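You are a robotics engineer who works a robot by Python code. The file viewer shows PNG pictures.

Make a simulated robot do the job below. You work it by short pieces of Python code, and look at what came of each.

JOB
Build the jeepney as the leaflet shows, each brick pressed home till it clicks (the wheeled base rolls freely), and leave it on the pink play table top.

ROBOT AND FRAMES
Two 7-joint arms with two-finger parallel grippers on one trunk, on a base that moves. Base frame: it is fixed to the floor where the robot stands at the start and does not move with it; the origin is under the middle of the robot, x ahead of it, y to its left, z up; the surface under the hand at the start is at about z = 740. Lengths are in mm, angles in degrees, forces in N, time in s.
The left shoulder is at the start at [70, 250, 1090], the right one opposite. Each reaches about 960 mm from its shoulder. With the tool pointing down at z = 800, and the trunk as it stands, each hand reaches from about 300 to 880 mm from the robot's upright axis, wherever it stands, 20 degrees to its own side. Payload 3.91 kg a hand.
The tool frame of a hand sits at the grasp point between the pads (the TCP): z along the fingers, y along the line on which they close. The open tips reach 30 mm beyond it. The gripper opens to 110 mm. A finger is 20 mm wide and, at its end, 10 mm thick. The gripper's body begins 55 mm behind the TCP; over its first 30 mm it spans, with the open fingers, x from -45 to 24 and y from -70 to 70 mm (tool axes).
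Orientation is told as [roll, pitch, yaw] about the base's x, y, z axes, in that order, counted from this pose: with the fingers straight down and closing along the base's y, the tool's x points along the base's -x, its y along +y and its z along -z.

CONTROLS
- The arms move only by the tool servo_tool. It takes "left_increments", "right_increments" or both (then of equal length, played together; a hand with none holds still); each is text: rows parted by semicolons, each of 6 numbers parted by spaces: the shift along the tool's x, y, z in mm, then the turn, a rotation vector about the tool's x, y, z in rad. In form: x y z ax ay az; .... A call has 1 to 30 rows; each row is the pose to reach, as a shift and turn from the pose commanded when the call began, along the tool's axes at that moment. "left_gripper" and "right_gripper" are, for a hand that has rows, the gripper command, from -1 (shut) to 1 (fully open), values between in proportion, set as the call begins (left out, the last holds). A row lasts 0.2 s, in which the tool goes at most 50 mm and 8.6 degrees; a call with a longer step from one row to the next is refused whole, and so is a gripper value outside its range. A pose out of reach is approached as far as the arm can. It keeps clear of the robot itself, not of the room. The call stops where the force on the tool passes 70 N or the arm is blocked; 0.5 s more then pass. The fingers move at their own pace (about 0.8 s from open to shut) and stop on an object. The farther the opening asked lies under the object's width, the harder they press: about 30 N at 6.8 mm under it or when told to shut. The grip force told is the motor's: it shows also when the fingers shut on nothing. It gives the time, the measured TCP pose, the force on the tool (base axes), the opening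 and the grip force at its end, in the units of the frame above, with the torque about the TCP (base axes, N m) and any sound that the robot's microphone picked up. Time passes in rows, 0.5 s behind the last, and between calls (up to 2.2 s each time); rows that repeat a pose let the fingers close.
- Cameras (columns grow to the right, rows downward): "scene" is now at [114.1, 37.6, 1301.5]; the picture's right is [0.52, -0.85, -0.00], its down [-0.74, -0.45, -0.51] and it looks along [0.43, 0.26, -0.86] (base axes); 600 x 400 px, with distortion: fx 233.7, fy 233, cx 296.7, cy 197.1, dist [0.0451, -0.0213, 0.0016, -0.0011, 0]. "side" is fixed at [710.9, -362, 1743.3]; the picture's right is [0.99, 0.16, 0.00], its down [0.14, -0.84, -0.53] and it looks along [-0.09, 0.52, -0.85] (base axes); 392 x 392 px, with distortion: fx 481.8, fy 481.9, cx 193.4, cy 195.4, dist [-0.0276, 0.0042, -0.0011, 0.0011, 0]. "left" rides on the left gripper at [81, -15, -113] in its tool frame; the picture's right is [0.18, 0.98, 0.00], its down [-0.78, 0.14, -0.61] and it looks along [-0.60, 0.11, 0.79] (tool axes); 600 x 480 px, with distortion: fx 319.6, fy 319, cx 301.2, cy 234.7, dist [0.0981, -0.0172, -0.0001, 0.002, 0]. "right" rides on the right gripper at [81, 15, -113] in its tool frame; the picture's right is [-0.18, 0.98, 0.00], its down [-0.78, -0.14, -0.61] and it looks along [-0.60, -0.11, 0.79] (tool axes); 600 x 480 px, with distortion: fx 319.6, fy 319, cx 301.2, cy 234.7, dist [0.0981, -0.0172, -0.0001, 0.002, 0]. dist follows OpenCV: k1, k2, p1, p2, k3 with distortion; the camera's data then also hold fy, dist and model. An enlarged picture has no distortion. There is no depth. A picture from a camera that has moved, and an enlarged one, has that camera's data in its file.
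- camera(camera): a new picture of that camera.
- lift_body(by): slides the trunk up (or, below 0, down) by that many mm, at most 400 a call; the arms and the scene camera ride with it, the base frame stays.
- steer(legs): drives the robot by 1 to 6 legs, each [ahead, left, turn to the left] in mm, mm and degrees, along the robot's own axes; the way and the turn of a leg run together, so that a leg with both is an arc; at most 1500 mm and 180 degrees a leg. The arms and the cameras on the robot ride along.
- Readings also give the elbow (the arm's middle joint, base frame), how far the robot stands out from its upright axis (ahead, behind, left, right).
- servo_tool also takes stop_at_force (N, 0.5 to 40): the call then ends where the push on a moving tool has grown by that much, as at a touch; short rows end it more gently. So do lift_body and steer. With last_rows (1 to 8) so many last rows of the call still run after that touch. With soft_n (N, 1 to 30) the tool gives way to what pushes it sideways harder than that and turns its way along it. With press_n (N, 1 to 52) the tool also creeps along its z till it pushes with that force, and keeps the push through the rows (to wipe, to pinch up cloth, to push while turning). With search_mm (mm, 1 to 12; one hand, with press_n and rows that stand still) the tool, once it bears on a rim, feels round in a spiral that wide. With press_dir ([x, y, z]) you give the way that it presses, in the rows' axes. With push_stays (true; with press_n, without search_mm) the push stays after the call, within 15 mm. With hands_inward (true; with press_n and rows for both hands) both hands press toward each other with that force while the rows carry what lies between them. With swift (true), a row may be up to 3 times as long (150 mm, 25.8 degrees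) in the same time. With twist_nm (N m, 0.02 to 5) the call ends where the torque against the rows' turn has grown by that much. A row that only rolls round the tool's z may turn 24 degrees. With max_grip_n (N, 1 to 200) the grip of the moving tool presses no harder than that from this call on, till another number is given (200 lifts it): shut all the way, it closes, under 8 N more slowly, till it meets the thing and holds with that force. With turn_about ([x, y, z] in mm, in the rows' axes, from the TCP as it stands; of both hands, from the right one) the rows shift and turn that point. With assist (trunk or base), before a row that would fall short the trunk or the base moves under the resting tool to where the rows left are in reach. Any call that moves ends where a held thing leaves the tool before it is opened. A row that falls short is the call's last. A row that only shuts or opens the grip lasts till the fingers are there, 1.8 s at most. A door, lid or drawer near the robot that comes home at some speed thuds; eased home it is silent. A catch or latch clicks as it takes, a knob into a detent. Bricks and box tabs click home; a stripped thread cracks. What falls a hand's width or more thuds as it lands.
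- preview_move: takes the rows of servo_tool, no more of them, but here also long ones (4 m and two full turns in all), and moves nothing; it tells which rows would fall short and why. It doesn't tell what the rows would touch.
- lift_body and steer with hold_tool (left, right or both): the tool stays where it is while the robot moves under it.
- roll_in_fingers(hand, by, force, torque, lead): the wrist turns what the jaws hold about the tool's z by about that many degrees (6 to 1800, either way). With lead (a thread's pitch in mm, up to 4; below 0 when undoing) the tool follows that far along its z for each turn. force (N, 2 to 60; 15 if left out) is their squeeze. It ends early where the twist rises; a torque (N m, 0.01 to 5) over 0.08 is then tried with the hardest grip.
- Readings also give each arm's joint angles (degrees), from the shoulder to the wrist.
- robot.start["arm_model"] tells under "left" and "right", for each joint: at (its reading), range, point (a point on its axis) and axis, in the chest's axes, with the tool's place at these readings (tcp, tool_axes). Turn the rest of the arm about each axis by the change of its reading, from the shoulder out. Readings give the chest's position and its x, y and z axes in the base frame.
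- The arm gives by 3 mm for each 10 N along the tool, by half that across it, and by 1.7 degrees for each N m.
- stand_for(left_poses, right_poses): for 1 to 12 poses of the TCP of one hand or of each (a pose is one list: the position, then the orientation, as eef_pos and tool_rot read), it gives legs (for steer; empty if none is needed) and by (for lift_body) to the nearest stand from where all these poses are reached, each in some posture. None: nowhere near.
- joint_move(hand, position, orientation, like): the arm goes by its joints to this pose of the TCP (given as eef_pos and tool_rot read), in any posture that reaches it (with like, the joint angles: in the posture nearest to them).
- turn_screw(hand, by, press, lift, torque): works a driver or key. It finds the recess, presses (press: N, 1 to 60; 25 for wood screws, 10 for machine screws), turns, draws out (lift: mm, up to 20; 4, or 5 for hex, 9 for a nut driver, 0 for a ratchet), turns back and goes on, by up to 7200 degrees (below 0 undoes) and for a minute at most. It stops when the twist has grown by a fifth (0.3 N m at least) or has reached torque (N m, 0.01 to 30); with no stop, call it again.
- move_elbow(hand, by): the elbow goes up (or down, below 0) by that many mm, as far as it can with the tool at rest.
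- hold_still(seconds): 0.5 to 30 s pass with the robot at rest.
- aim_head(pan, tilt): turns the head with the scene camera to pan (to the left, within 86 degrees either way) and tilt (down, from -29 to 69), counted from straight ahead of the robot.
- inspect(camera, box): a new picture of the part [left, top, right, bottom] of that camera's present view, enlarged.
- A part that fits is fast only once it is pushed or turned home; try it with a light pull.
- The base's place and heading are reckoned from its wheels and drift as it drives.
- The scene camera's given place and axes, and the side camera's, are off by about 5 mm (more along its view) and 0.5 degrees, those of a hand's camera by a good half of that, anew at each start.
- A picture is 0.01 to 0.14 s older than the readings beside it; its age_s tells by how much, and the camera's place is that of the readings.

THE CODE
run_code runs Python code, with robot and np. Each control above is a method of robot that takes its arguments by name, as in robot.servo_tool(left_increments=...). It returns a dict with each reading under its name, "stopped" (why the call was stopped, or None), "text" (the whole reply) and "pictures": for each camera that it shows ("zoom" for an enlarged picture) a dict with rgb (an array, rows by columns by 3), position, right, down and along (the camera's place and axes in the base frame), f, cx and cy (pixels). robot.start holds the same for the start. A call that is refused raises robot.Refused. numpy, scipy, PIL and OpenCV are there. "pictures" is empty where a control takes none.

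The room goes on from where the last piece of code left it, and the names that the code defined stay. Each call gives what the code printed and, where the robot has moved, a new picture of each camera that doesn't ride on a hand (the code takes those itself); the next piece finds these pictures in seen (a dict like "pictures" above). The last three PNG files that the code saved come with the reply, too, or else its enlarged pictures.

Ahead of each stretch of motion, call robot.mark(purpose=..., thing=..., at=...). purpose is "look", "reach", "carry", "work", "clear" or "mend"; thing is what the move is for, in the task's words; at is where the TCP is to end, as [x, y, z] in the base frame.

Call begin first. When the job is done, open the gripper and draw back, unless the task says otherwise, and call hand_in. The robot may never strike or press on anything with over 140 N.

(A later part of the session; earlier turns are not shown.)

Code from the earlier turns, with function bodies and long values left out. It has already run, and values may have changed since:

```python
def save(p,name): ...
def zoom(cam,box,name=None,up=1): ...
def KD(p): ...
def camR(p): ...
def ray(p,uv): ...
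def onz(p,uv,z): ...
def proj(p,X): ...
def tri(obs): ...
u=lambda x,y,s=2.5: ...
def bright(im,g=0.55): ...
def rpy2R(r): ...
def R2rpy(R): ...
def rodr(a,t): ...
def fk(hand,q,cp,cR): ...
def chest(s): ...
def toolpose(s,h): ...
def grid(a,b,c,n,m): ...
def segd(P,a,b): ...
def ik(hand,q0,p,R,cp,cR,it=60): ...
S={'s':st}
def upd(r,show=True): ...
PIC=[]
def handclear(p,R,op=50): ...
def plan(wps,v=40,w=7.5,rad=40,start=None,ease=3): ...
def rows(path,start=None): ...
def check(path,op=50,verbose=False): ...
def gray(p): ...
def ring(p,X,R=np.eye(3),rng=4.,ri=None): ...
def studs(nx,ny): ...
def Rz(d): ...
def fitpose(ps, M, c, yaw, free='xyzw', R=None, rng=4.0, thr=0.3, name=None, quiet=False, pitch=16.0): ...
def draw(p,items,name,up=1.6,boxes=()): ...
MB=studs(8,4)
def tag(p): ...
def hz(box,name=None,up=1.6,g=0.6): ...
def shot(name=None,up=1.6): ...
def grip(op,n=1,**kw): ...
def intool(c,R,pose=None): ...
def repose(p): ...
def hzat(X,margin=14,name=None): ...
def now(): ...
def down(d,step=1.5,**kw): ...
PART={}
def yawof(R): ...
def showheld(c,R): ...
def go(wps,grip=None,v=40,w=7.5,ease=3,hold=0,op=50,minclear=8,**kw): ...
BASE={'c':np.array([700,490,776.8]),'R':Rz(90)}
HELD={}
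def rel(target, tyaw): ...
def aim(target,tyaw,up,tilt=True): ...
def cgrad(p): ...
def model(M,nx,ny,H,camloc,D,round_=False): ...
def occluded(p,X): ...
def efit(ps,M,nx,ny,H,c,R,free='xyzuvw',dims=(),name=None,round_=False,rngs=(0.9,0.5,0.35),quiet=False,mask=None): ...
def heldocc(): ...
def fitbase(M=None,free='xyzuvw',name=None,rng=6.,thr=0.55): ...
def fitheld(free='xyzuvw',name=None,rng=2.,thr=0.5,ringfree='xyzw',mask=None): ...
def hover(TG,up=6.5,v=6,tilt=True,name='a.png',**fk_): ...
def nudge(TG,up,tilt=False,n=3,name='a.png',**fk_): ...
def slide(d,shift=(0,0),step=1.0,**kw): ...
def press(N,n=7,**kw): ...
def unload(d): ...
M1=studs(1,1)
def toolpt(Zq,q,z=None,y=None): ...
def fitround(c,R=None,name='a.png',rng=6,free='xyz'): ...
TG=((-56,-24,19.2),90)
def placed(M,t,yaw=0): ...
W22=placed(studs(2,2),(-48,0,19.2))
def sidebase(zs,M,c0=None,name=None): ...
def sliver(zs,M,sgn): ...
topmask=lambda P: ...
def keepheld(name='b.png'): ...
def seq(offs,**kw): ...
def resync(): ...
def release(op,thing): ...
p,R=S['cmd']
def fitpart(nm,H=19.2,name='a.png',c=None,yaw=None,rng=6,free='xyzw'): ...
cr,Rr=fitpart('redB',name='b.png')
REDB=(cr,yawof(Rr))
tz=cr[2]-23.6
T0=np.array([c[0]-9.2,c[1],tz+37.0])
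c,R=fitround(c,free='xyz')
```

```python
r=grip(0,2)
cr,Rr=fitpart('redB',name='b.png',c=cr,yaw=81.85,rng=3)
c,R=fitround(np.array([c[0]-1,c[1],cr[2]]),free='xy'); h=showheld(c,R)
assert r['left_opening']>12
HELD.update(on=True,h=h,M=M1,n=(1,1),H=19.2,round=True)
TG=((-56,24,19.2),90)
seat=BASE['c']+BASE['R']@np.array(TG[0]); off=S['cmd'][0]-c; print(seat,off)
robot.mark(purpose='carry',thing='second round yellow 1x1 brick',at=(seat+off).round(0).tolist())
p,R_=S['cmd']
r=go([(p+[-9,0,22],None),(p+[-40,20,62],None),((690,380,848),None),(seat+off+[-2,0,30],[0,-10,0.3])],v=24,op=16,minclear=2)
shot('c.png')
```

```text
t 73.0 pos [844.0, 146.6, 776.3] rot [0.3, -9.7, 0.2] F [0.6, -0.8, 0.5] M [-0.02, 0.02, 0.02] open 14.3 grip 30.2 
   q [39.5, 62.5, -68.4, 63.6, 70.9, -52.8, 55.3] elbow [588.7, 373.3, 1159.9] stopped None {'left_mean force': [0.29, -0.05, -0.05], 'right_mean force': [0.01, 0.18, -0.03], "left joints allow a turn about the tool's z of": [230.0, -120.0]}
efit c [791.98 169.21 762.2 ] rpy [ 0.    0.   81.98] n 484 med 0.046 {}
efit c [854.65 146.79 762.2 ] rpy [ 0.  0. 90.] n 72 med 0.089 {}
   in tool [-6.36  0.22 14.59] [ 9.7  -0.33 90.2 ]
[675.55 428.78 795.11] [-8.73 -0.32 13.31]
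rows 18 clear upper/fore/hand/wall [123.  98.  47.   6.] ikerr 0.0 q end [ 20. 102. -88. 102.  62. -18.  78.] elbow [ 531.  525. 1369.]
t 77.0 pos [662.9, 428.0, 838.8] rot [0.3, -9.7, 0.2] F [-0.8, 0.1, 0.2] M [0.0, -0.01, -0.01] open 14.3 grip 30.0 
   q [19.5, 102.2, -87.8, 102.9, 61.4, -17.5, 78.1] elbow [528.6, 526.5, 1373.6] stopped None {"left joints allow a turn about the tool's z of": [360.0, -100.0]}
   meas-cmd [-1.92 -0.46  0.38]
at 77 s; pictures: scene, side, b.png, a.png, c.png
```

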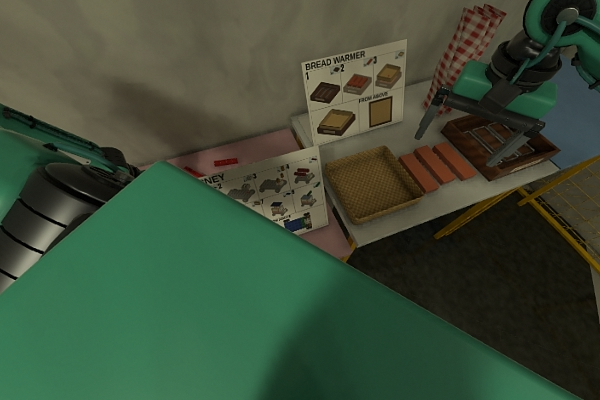

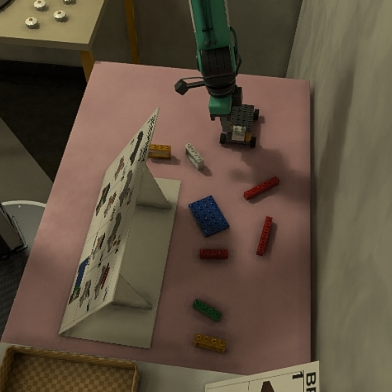

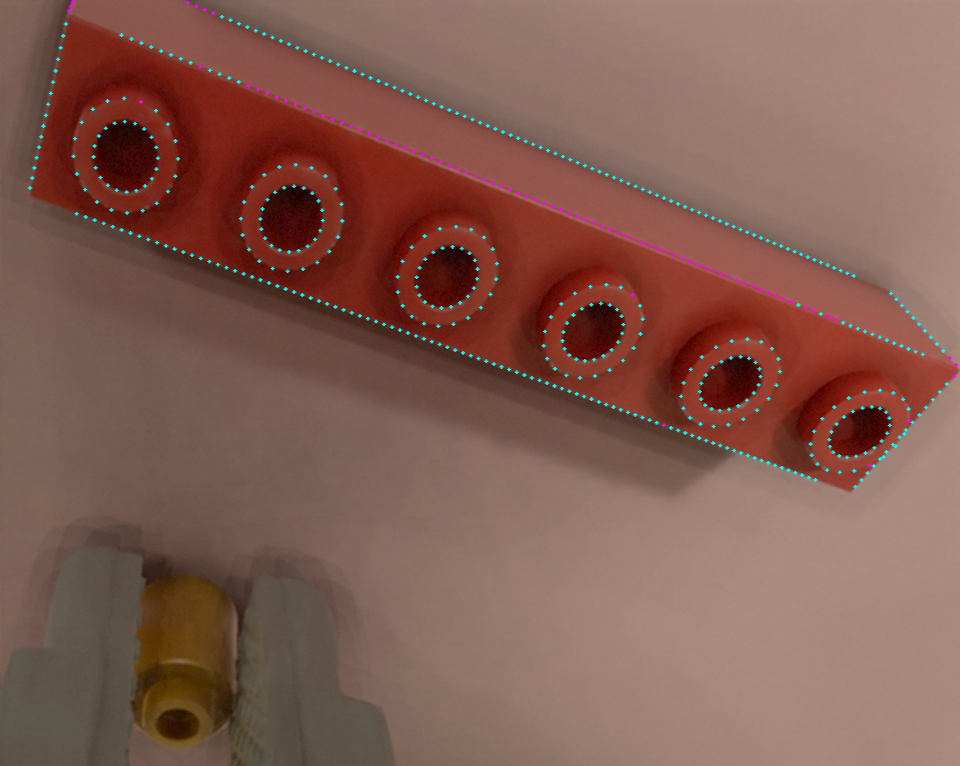

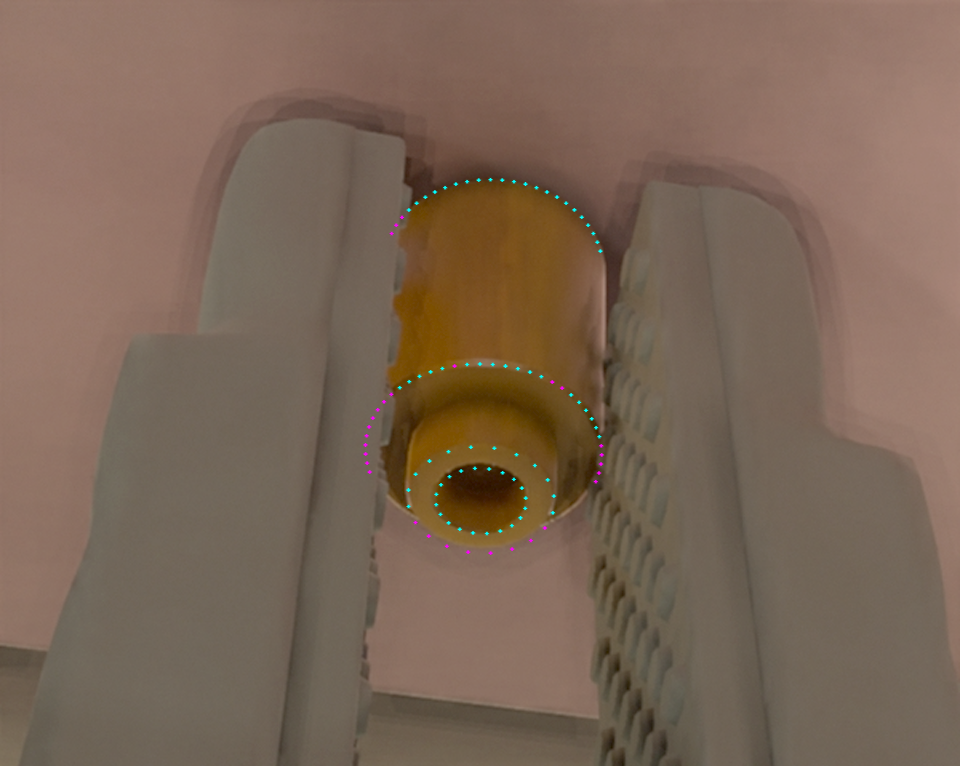

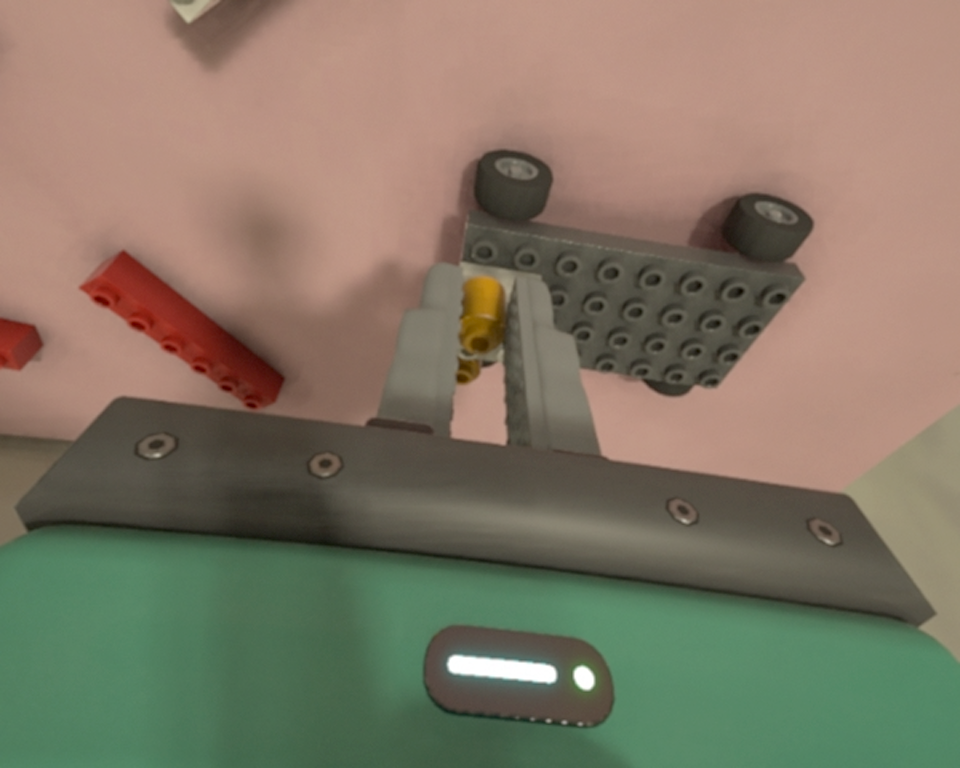

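```python
BASE['M']=MB[~((MB[:,0]<-20)&(MB[:,1]<10))]
fitbase(name='a.png')
tp,tR=now(); c=tp+tR@HELD['h'][0]; R=tR@HELD['h'][1]
Z=hzat(np.array([c,c-[0,0,24]]),12); Z['op']=14.3
c2,_,_=fitpose(Z,M1,c,0,'xy',R=R,rng=2.5); showheld(c2,R)
c3,R3=efit(Z,M1,1,1,19.2,c2,R,'xyu',round_=True,name='b.png',rngs=(0.6,0.4,0.35)); showheld(c3,R3)
HELD['h']=intool(c2,R,now()); HELD['h'][0][1]=0.0; keepheld(None); rel(*TG)
zs=zoom('side',[205,100,271,166],'c.png',2.5)
```

```text
fit c [698.61 485.17 774.79] rpy [ 0.15 -0.2  90.64] n 22 / 22 med/max err 0.03 0.06 score 0.96
efit c [698.67 485.16 774.79] rpy [ 0.15 -0.15 90.58] n 850 med 0.036 {}
fit c [673.35 428.76 825.11] rpy [ 0.  0. 90.] n 1 / 1 med/max err 0.00 0.00 score 0.92
   in tool [-6.16  0.2  14.56] [ 9.7  -0.33 90.2 ]
efit c [673.18 428.73 825.11] rpy [-1.39  0.   90.  ] n 78 med 0.061 {}
   in tool [-6.    0.17 14.53] [ 8.31 -0.33 90.2 ]
   apparent in-hand shift [ 0.02  0.2  -0.  ]
   err top (along,across,up) [-0.2   2.02 31.2 ] bottom [-0.21  1.93 31.2 ] rot [ -0.24   0.   -90.58]
at 77 s; pictures: a.png, b.png, c.png
```

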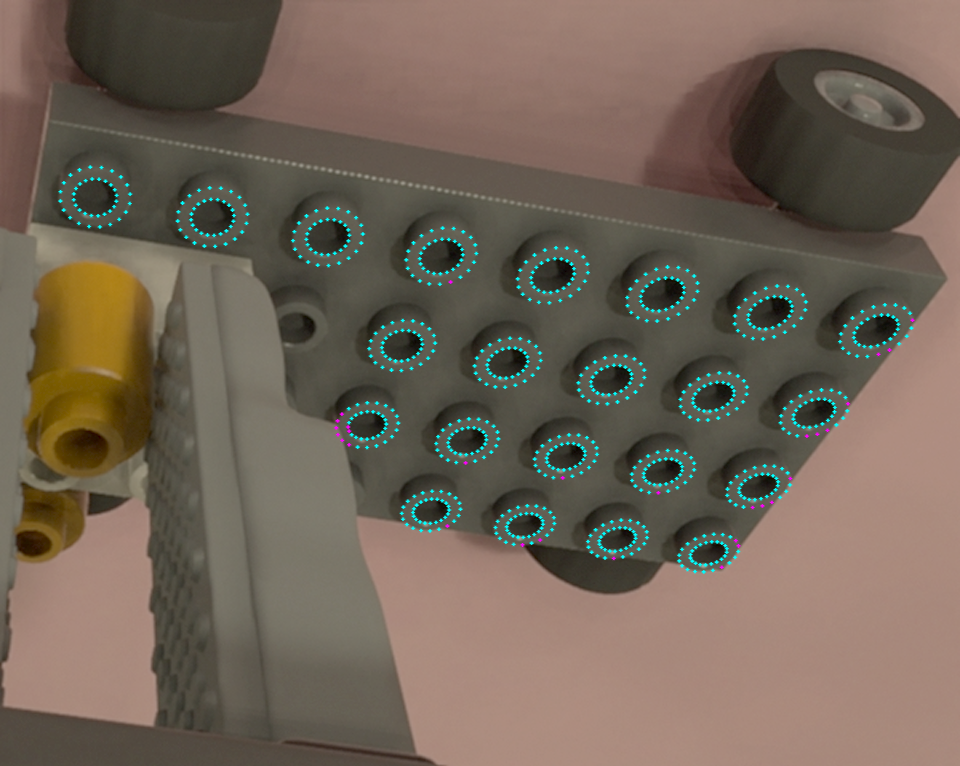

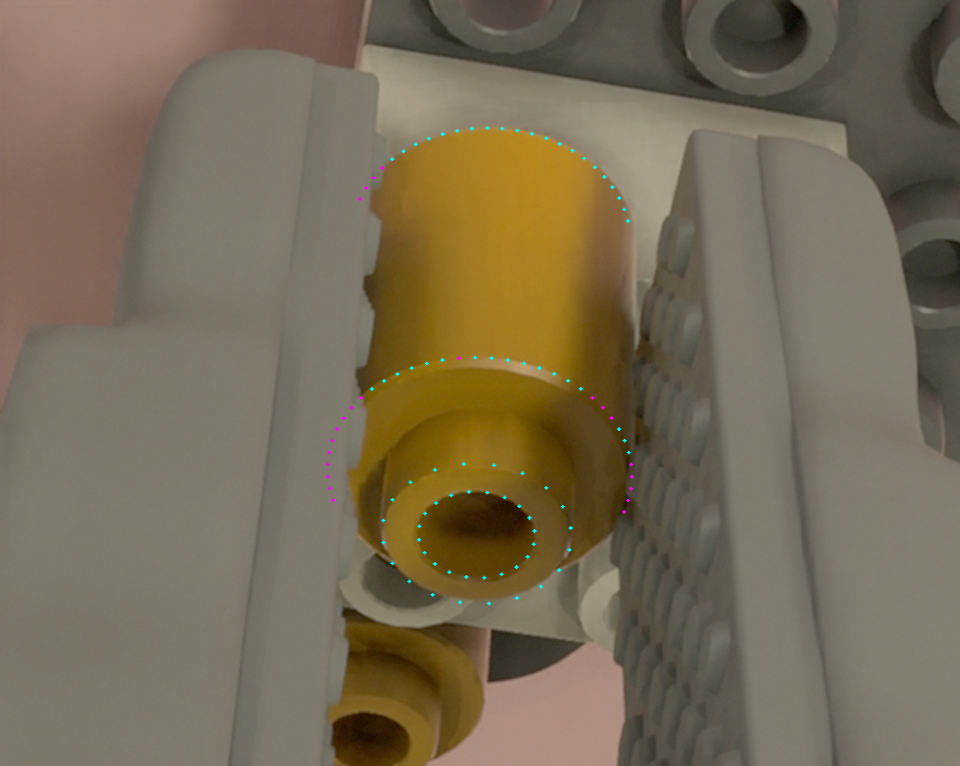

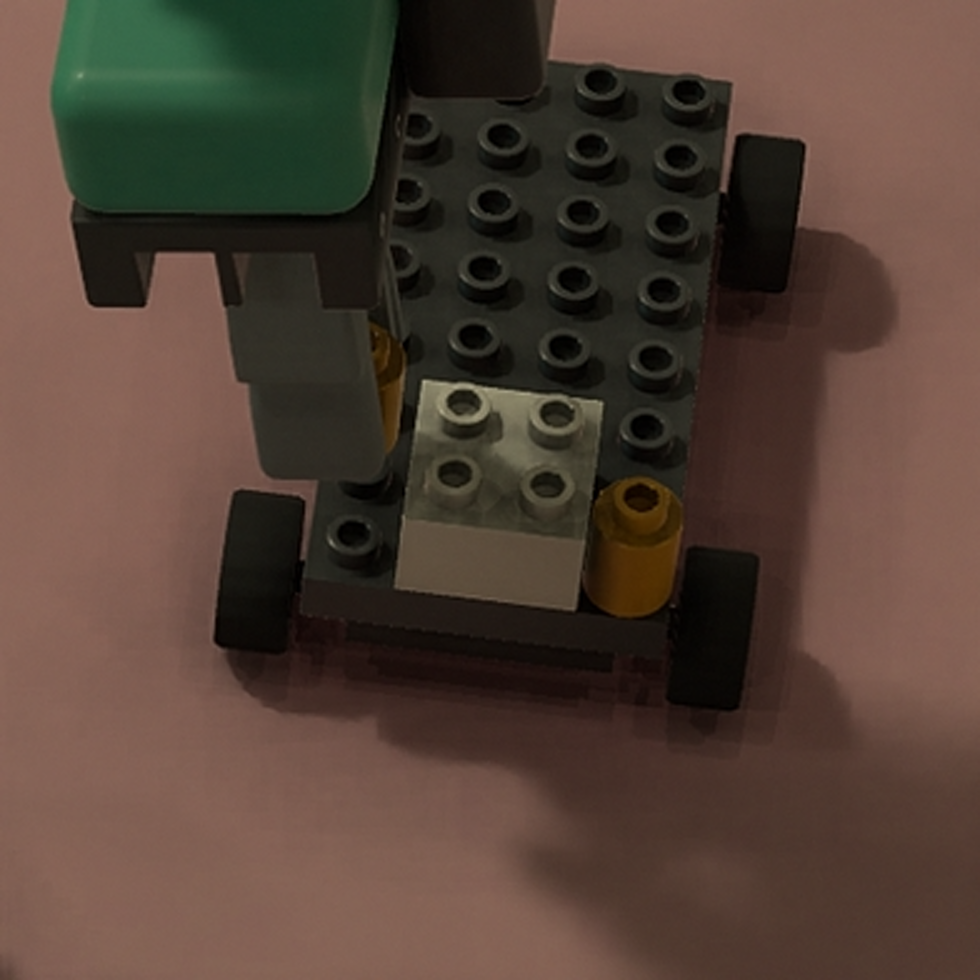

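```python
TG=((-56,24,19.2),0)
MS=np.vstack([MB[MB[:,1]<-20][2:],W22]); sliver(zs,MS,1)
a=aim((-56,25.8,19.2),0,6.2,tilt=False); p=S['cmd'][0]
go([(np.array([a[0][0],a[0][1],p[2]-6]),a[1]),a],v=5,w=2,op=16,stop_at_force=3)
fitbase(rng=3); keepheld(); rel(*TG)
zs=zoom('side',[205,100,271,166],'c.png',2.5); sliver(zs,MS,1)
```

```text
fit c [695.91 487.71 774.5 ] rpy [ 0.    0.   90.49] n 10 / 10 med/max err 0.21 0.32 score 0.97
   side camera: true x minus hand fit [0.3  0.1  0.2  0.15 0.2 ]
rows 7 clear upper/fore/hand/wall [305. 111.  90. 175.] ikerr 0.0 q end [ 20.  98. -89.  99.  59. -17.  81.] elbow [ 536.  522. 1346.]
t 78.7 pos [663.9, 427.9, 815.2] rot [0.0, -10.0, 0.8] F [-0.3, 0.8, 0.3] M [0.01, 0.0, 0.0] open 14.3 grip 30.2 
   q [20.1, 98.9, -89.6, 100.3, 56.6, -16.8, 83.2] elbow [535.9, 521.7, 1349.4] stopped None {"left joints allow a turn about the tool's z of": [360.0, -100.0]}
   meas-cmd [-1.08 -0.74  1.78]
fit c [699.11 485.97 773.87] rpy [ 0.07 -0.03 90.61] n 20 / 20 med/max err 0.03 0.07 score 0.96
efit c [699.11 485.87 773.94] rpy [ 0.1   0.01 90.57] n 766 med 0.042 {}
   apparent in-hand shift [-0.02  0.16  0.  ]
   err top (along,across,up) [-0.85  2.15  6.96] bottom [-0.97  1.99  6.96] rot [-0.4   0.29 -0.02]
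fit c [695.92 487.7  774.5 ] rpy [ 0.   0.  90.5] n 10 / 10 med/max err 0.21 0.35 score 0.97
   side camera: true x minus hand fit [0.15 0.15 0.35 0.1  0.3 ]
at 79 s; pictures: scene, side, b.png, c.png
```

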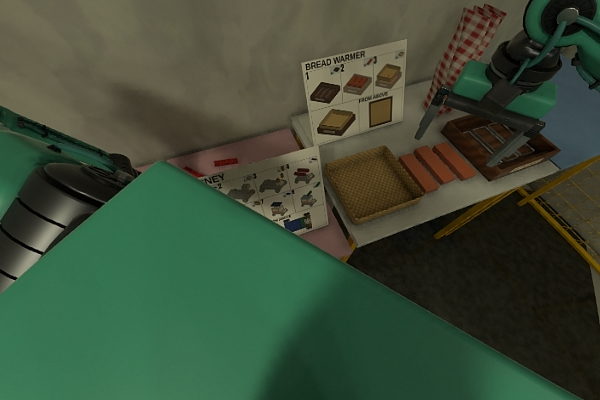

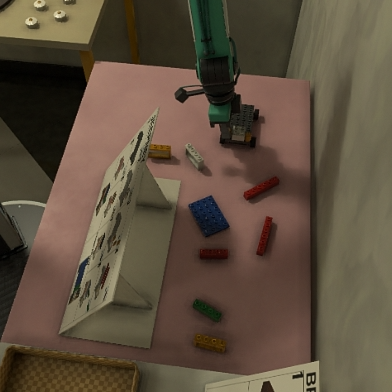

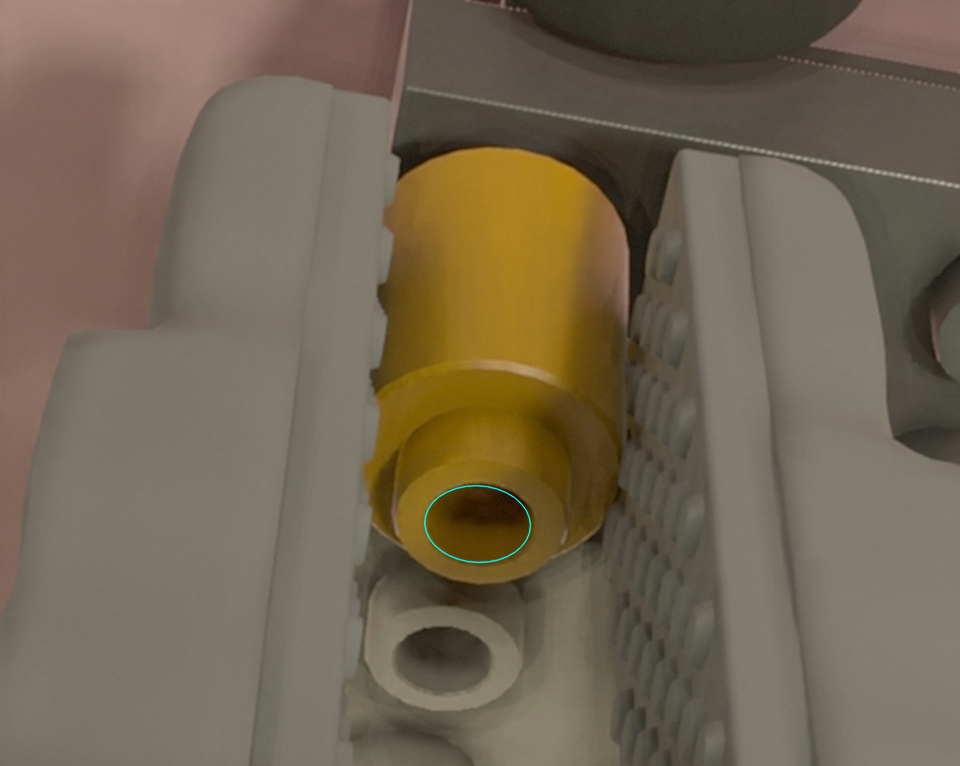

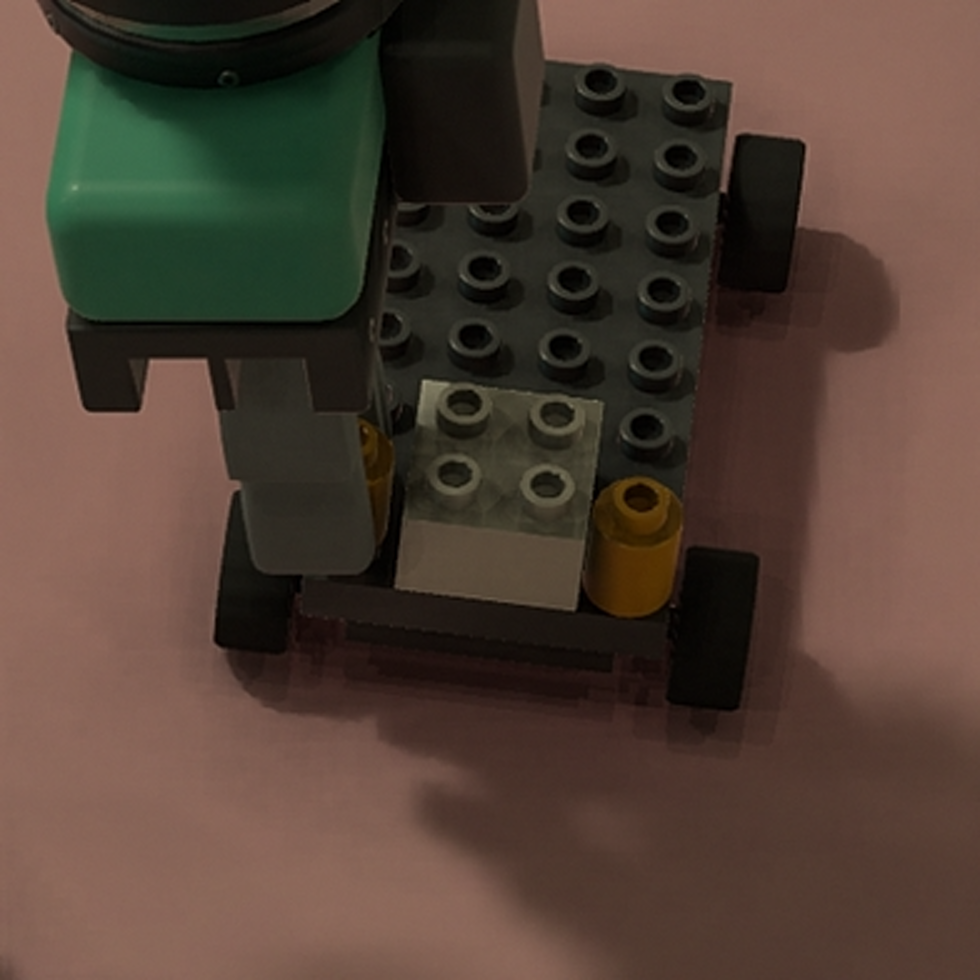

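```python
def shiftto(TG,up,bias=(0,0)):
    a=aim((TG[0][0]+bias[0],TG[0][1]+bias[1],TG[0][2]),TG[1],up,False); d=a[0]-S['cmd'][0]; d=BASE['c']+BASE['R']@(np.array(TG[0])+[bias[0],bias[1],up])-HELD['c']
    return seq([d*0.5,d,d])
shiftto(TG,5.4,(0,0.5))
fitbase(rng=3); keepheld(); rel(*TG)
zs=zoom('side',[205,100,271,166],'c.png',2.5); sliver(zs,MS,1)
```

```text
t 79.5 pos [664.7, 430.0, 812.8] rot [0.0, -10.0, 0.8] F [-0.5, 0.0, 0.1] M [-0.04, -0.02, 0.01] open 14.3 grip 29.8 
   q [19.9, 98.6, -89.5, 99.8, 57.2, -16.6, 82.6] elbow [538.1, 519.6, 1349.9] stopped None {"left joints allow a turn about the tool's z of": [360.0, -100.0]}
   moved [ 0.8  2.1 -2.4]
fit c [699.33 485.91 774.34] rpy [ 0.05 -0.01 90.65] n 20 / 20 med/max err 0.02 0.06 score 0.96
efit c [699.4  485.86 774.35] rpy [ 0.06  0.01 90.61] n 759 med 0.042 {}
   apparent in-hand shift [ 0.02  0.16 -0.  ]
   err top (along,across,up) [0.03 0.81 5.  ] bottom [-0.09  0.66  5.  ] rot [-0.36  0.28 -0.06]
fit c [695.92 487.7  774.5 ] rpy [ 0.   0.  90.5] n 10 / 10 med/max err 0.21 0.32 score 0.97
   side camera: true x minus hand fit [-0.05  0.1   0.3   0.5   0.3 ]
at 80 s; pictures: scene, side, b.png, c.png
```

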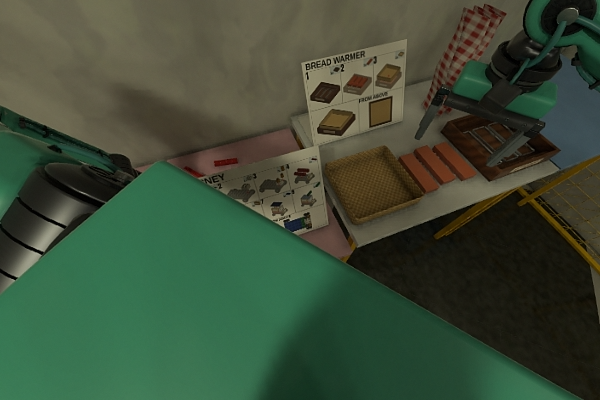

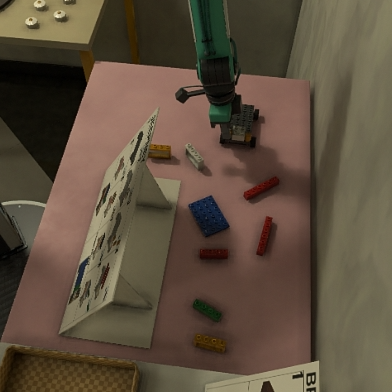

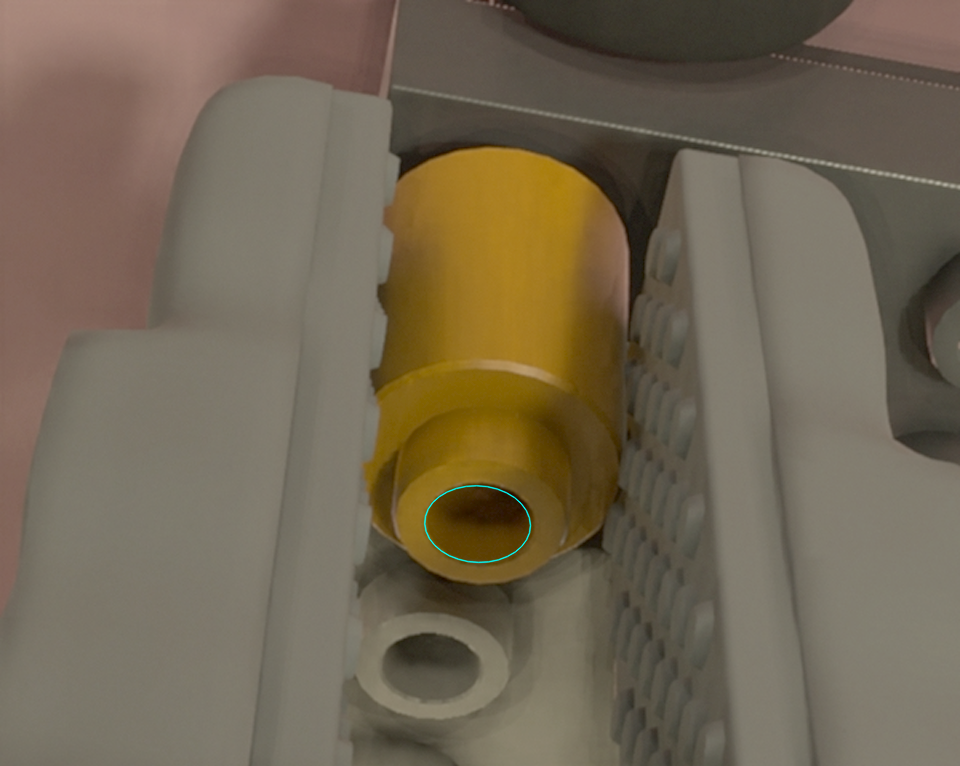

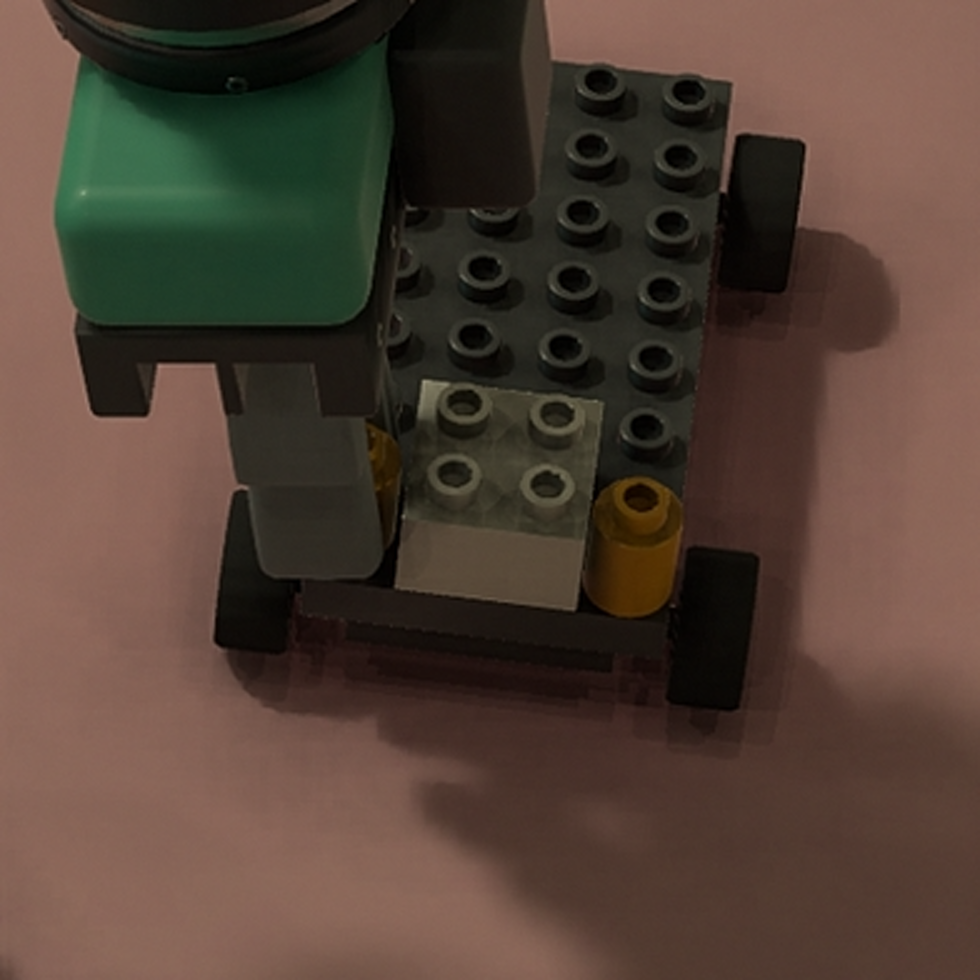

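```python
robot.mark(purpose='work',thing='second round yellow 1x1 brick',at=[666,429,807])
r=slide(6,(0.45,0),step=0.7,stop_at_force=3)
fitbase(rng=3); keepheld(); e,a=rel(*TG)
if e[2]<3.4 and abs(e[0])<0.7 and abs(e[1])<0.8:
    r=press(12,6,press_dir=(S['cmd'][1].T@np.array([0,0,-1.])).round(4).tolist())
    fitbase(rng=3); keepheld(); rel(*TG)
zs=zoom('side',[205,100,271,166],'c.png',2.5)
```

```text
t 81.2 pos [666.0, 428.6, 811.8] rot [0.0, -9.9, 0.8] F [-0.2, 0.2, 0.2] M [-0.02, 0.01, 0.01] open 14.3 grip 29.8 
   q [19.8, 98.4, -89.3, 99.4, 57.6, -16.6, 82.2] elbow [536.7, 523.1, 1348.3] stopped stopped in row 6 (left hand): the force on the tool changed by as much as was asked; the commanded pose now lies on the row's line, as far along as the tool got {"left joints allow a turn about the tool's z of": [360.0, -100.0], 'stopped in row 6 (left hand)': "the force on the tool changed by as much as was asked; the commanded pose now lies on the row's line, as far along as the tool got"}
   moved [ 1.3 -1.4 -1. ] []
fit c [698.81 485.93 775.2 ] rpy [ 0.13  0.03 90.67] n 20 / 20 med/max err 0.03 0.06 score 0.96
efit c [698.97 485.96 775.09] rpy [ 0.15  0.02 90.64] n 760 med 0.042 {}
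   apparent in-hand shift [-0.02  0.16  0.  ]
   err top (along,across,up) [-0.07  0.01  3.2 ] bottom [-0.19 -0.13  3.2 ] rot [-0.35  0.28 -0.09]
t 82.8 pos [665.5, 428.8, 807.4] rot [0.1, -10.2, 1.0] F [-0.3, -0.9, 13.3] M [0.06, -0.02, -0.01] open 14.3 grip 30.4 
   q [19.9, 97.8, -89.6, 98.8, 56.5, -16.5, 83.3] elbow [535.6, 518.5, 1344.0] stopped None {'left_mean force': [-0.51, -0.13, 8.05], 'right_mean force': [0.14, -0.06, -0.17], "left joints allow a turn about the tool's z of": [360.0, -90.0], 'heard': 'click'}
   moved [-0.5  0.2 -4.4]
fit c [698.92 486.23 773.93] rpy [ 0.03 -0.19 90.86] n 20 / 20 med/max err 0.02 0.09 score 0.96
efit c [699.   486.17 773.93] rpy [ 0.08 -0.19 90.86] n 757 med 0.045 {}
   apparent in-hand shift [-0.02  0.2   0.  ]
   err top (along,across,up) [-0.06  0.17  0.25] bottom [-0.22 -0.07  0.25] rot [-0.58  0.39 -0.09]
at 83 s; pictures: scene, side, b.png, c.png
```

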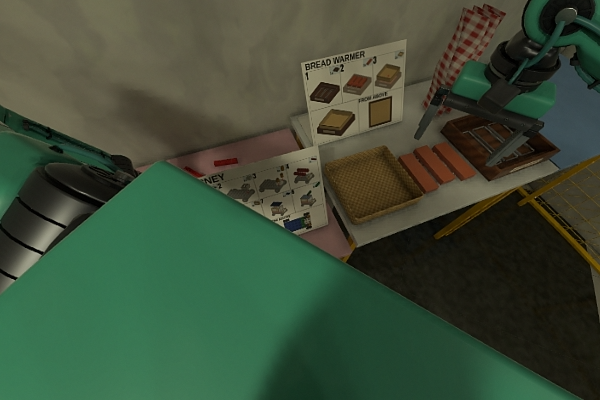

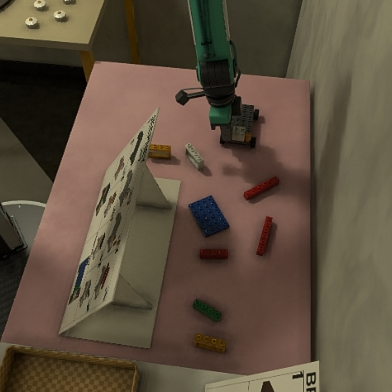

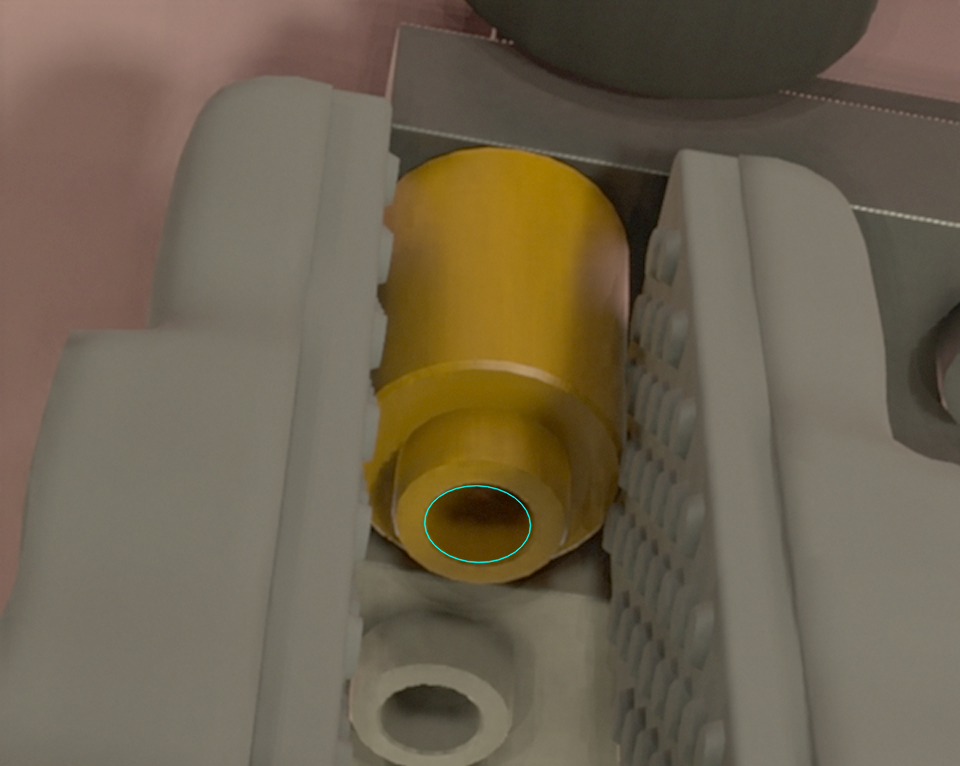

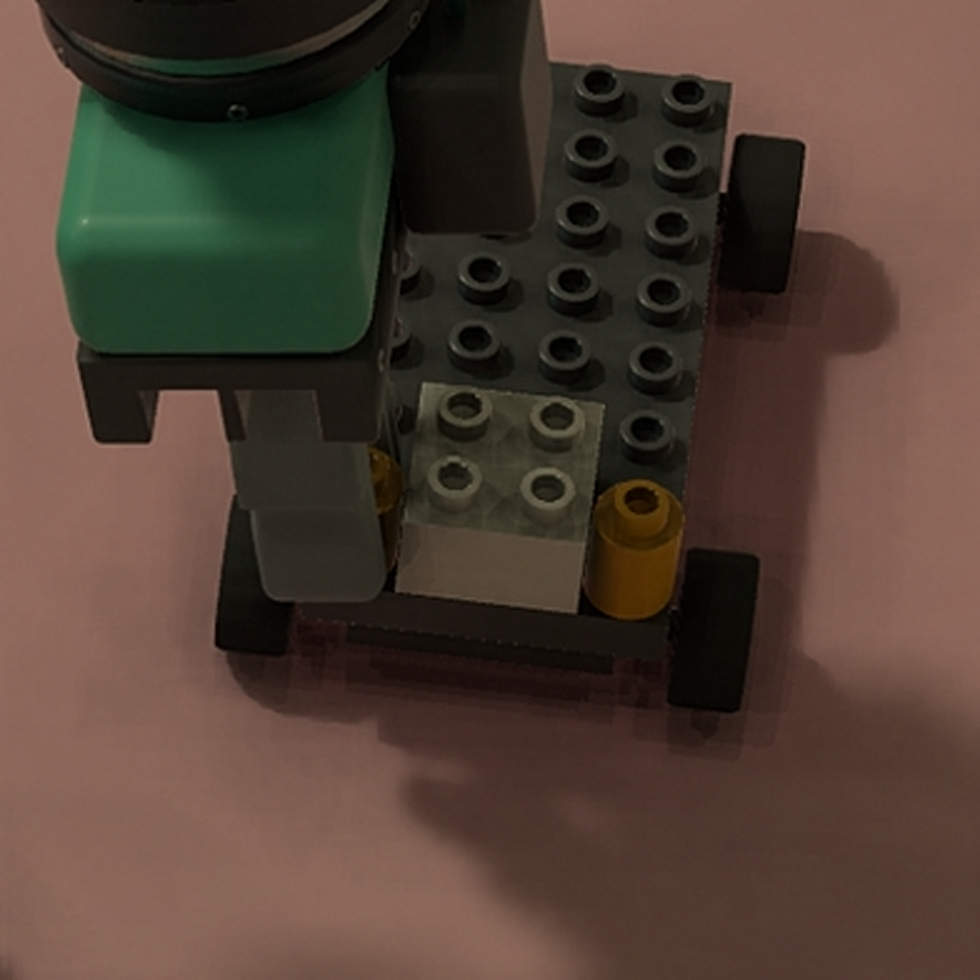

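```python
release(34,'second round yellow 1x1 brick')
HELD['round']=False
cr,yr=REDB
robot.mark(purpose='reach',thing='red 1x6 brick',at=[float(cr[0]),float(cr[1]),775])
p,R=S['cmd']
r=go([(p+[-5,0,26],None)],v=8,op=34)
r=go([(p+[10,-25,42],None),((775,215,838),[0,0,yr-180+8]),((cr[0],cr[1],815),[0,0,yr-180])],v=28,op=34,minclear=15)
c,R=fitpart('redB',c=cr,yaw=yr)
zs=zoom('side',[205,95,275,165],'c.png',2.5)
```

```text
t 83.6 pos [664.3, 428.9, 809.4] rot [0.0, -9.9, 0.8] F [-0.7, -0.8, 0.0] M [-0.02, 0.02, 0.01] open 14.3 grip 30.2 
   q [19.7, 98.2, -89.4, 99.3, 57.1, -16.4, 82.7] elbow [536.3, 520.8, 1344.5] stopped None {"left joints allow a turn about the tool's z of": [360.0, -90.0]}
t 84.3 pos [665.2, 430.4, 808.9] rot [0.0, -9.8, 0.8] F [0.8, 0.1, 0.3] M [0.01, -0.01, 0.03] open 34.4 grip 0.1 
   q [19.6, 98.2, -89.2, 99.3, 57.6, -16.5, 82.2] elbow [536.3, 520.8, 1344.5] stopped None {'left_mean force': [0.26, -0.09, -0.41], 'right_mean force': [0.1, 0.3, 0.02], "left joints allow a turn about the tool's z of": [360.0, -90.0]}
   resync [-0.57  0.09  1.44]
rows 6 clear upper/fore/hand/wall [302. 110.  90. 174.] ikerr 0.0 q end [ 20. 101. -88. 102.  60. -18.  80.] elbow [ 531.  526. 1365.]
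t 85.8 pos [659.6, 429.6, 836.2] rot [0.0, -9.9, 0.8] F [0.9, 0.1, 0.5] M [-0.01, 0.04, 0.0] open 34.4 grip 0.0 
   q [19.5, 101.9, -88.3, 103.0, 59.1, -17.2, 81.0] elbow [527.5, 525.0, 1369.9] stopped None {"left joints allow a turn about the tool's z of": [360.0, -100.0]}
   meas-cmd [-1.9  0.   2.3]
rows 18 clear upper/fore/hand/wall [160. 103.  68.  31.] ikerr 0.0 q end [ 35.  69. -63.  74.  79. -61. -45.] elbow [ 584.  417. 1185.]
t 89.9 pos [791.8, 167.8, 816.1] rot [-0.1, 0.2, -97.9] F [-0.1, -0.4, 0.3] M [-0.03, -0.02, 0.02] open 34.4 grip 0.0 
   q [34.9, 70.0, -63.1, 75.4, 79.1, -61.0, -43.9] elbow [584.0, 418.0, 1190.2] stopped None {"left joints allow a turn about the tool's z of": [120.0, -220.0]}
   meas-cmd [-1.05 -1.18  1.1 ]
efit c [792.27 169.61 761.63] rpy [ 0.    0.   82.04] n 483 med 0.060 {}
at 90 s; pictures: scene, side, a.png, c.png
```

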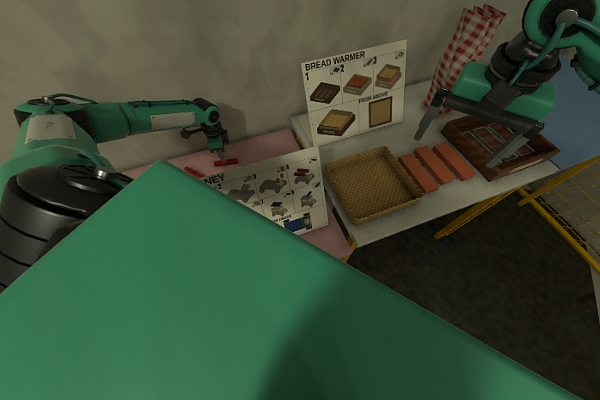

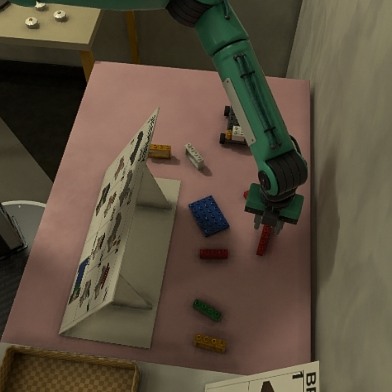

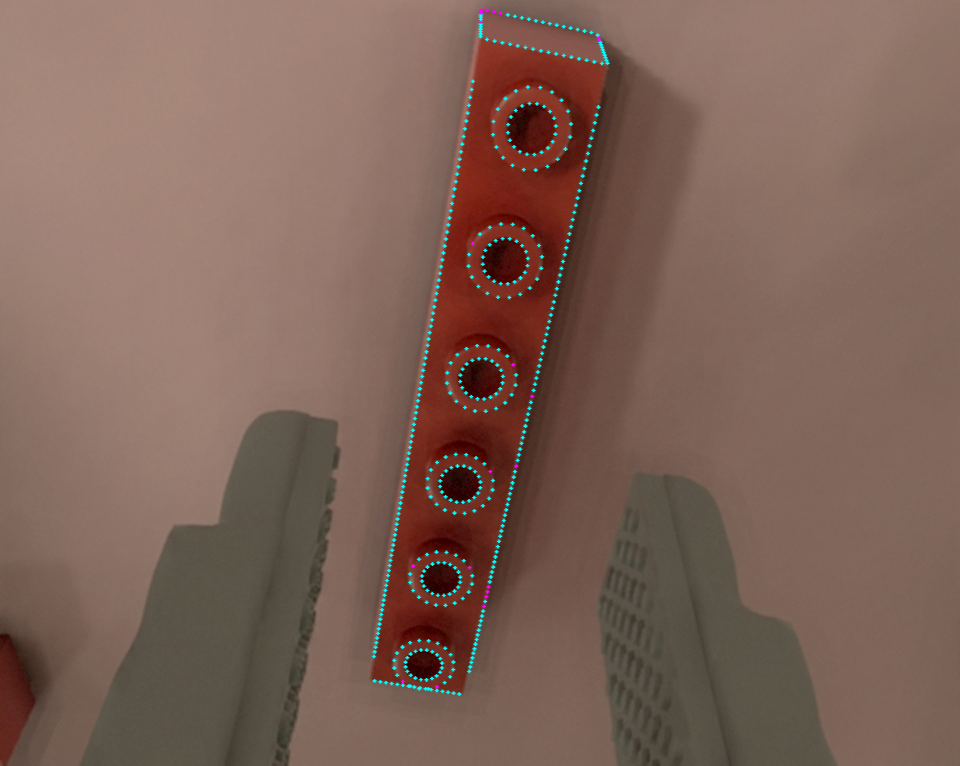

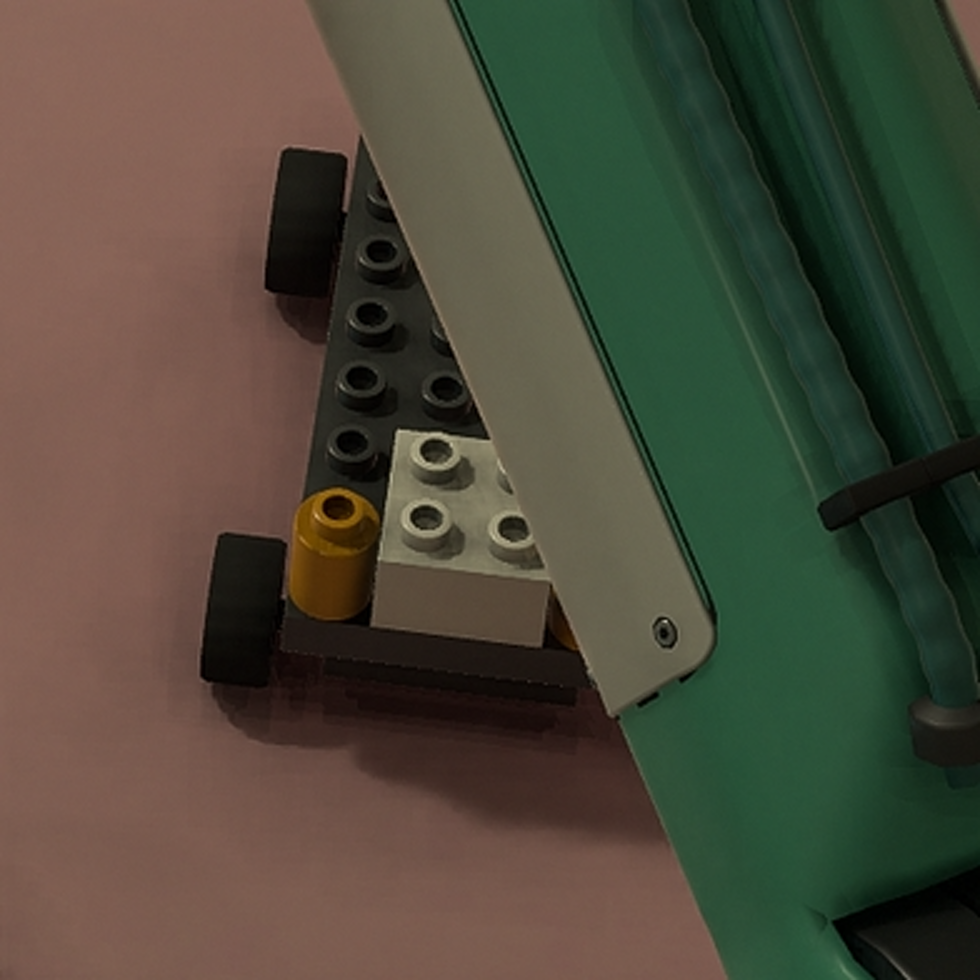

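```python
def pick(nm,c,R,H=19.2,zin=13.4,op=34,yawoff=-180,xoff=0,minclear=10):
    yw=yawof(R); Rt=rpy2R([0,0,yw+yawoff]); T0=c+[0,0,zin]-Rt[:,0]*xoff; p=S['cmd'][0]
    r=go([(T0+[0,0,min(22,(p[2]-T0[2])*0.6)],Rt),(T0,None)],v=7,w=2,op=op,stop_at_force=4,minclear=minclear)
    assert not r['stopped']
    c,R=fitpart(nm,H,c=c,yaw=yw,rng=3); h=showheld(c,R)
    assert abs(h[0][1])<3
    r=grip(0,2); M=PART[nm][2]; n=(int(round(np.ptp(M[:,0])/16))+1,int(round(np.ptp(M[:,1])/16))+1)
    h[0][1]=0; HELD.update(on=True,h=h,M=M,n=n,H=H,round=False); fitheld(name='a.png'); return r
def carry(TG,thing,via,up=26,bias=(0,0),v=28,minclear=15):
    a=aim((TG[0][0]+bias[0],TG[0][1]+bias[1],TG[0][2]),TG[1],up,False); a0=aim(*TG,0,False)
    robot.mark(purpose='carry',thing=thing,at=a0[0].round(0).tolist())
    return go([(np.array(q,float),rr if rr is not None else None) if not isinstance(rr,str) else (np.array(q,float),a[1]) for q,rr in via]+[a],v=v,op=HELD['n'][1]*16,minclear=minclear)
pick('redB',c,R)
TG=((16,-24,19.2),0); p=S['cmd'][0]
carry(TG,'red 1x6 brick',[(p+[-5,10,55],None),((735,440,848),'end')],up=30,bias=(1.5,-1.5))
HL=placed(M1,(-56,24,19.2)); HR=placed(M1,(-56,-24,19.2))
BASE['M']=np.vstack([MB[(MB[:,0]>-30)],W22])
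fitbase(name='b.png'); fitheld(name='a.png'); rel(*TG)
```

```text
rows 8 clear upper/fore/hand/wall [137. 101. 186.  31.] ikerr 0.0 q end [ 33.  66. -64.  69.  79. -58. -46.] elbow [ 583.  401. 1166.]
t 92.0 pos [791.3, 171.0, 776.5] rot [-0.1, 0.1, -97.9] F [-0.4, 0.2, 0.0] M [-0.03, 0.03, 0.0] open 34.4 grip 0.1 
   q [33.1, 66.2, -63.4, 70.2, 78.5, -58.0, -45.7] elbow [582.2, 404.2, 1169.0] stopped None {"left joints allow a turn about the tool's z of": [120.0, -220.0]}
   meas-cmd [-0.97  1.39  1.47]
efit c [792.34 169.76 761.3 ] rpy [ 0.    0.   82.01] n 437 med 0.054 {}
   in tool [ 0.14  0.06 13.74] [-0.1  -0.1   0.09]
t 92.8 pos [791.7, 171.1, 776.0] rot [-0.2, 0.1, -97.9] F [0.4, 0.0, 0.2] M [0.03, 0.0, -0.01] open 14.5 grip 30.1 
   q [33.2, 66.1, -63.4, 70.0, 78.6, -58.1, -45.9] elbow [582.4, 405.3, 1168.7] stopped None {'left_mean force': [-0.45, -0.03, -0.29], 'right_mean force': [-0.16, -0.18, 0.17], "left joints allow a turn about the tool's z of": [120.0, -220.0]}
efit c [792.23 169.33 761.86] rpy [ 0.33  0.12 81.96] n 357 med 0.054 {}
   in tool [-0.3   0.04 13.18] [ 0.13 -0.22  0.14]
rows 16 clear upper/fore/hand/wall [141. 104. 168.  32.] ikerr 0.0 q end [ 16.  99. -85.  81. 129. -28. -80.] elbow [ 541.  516. 1350.]
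t 96.4 pos [723.9, 502.3, 838.9] rot [-0.3, 0.0, -89.3] F [-0.2, 0.5, -0.7] M [-0.01, 0.01, -0.02] open 14.5 grip 29.9 
   q [19.3, 98.8, -87.2, 81.1, 127.1, -28.1, -79.2] elbow [534.7, 521.1, 1353.3] stopped None {"left joints allow a turn about the tool's z of": [90.0, -270.0]}
   meas-cmd [ 0.15 -1.96  1.13]
fit c [698.15 487.   773.7 ] rpy [-0.18  0.12 90.46] n 16 / 16 med/max err 0.05 0.11 score 0.95
efit c [698.19 487.06 773.83] rpy [-0.02 -0.16 90.46] n 619 med 0.036 {}
efit c [723.67 503.96 824.58] rpy [ 0.14  0.16 90.66] n 348 med 0.058 {}
   in tool [-0.3  -0.01 13.19] [-0.16 -0.16  0.04]
   err top (along,across,up) [ 0.84 -1.64 31.49] bottom [ 0.71 -1.57 31.49] rot [0.16 0.32 0.2 ]
at 96 s; pictures: scene, side, b.png, a.png
```

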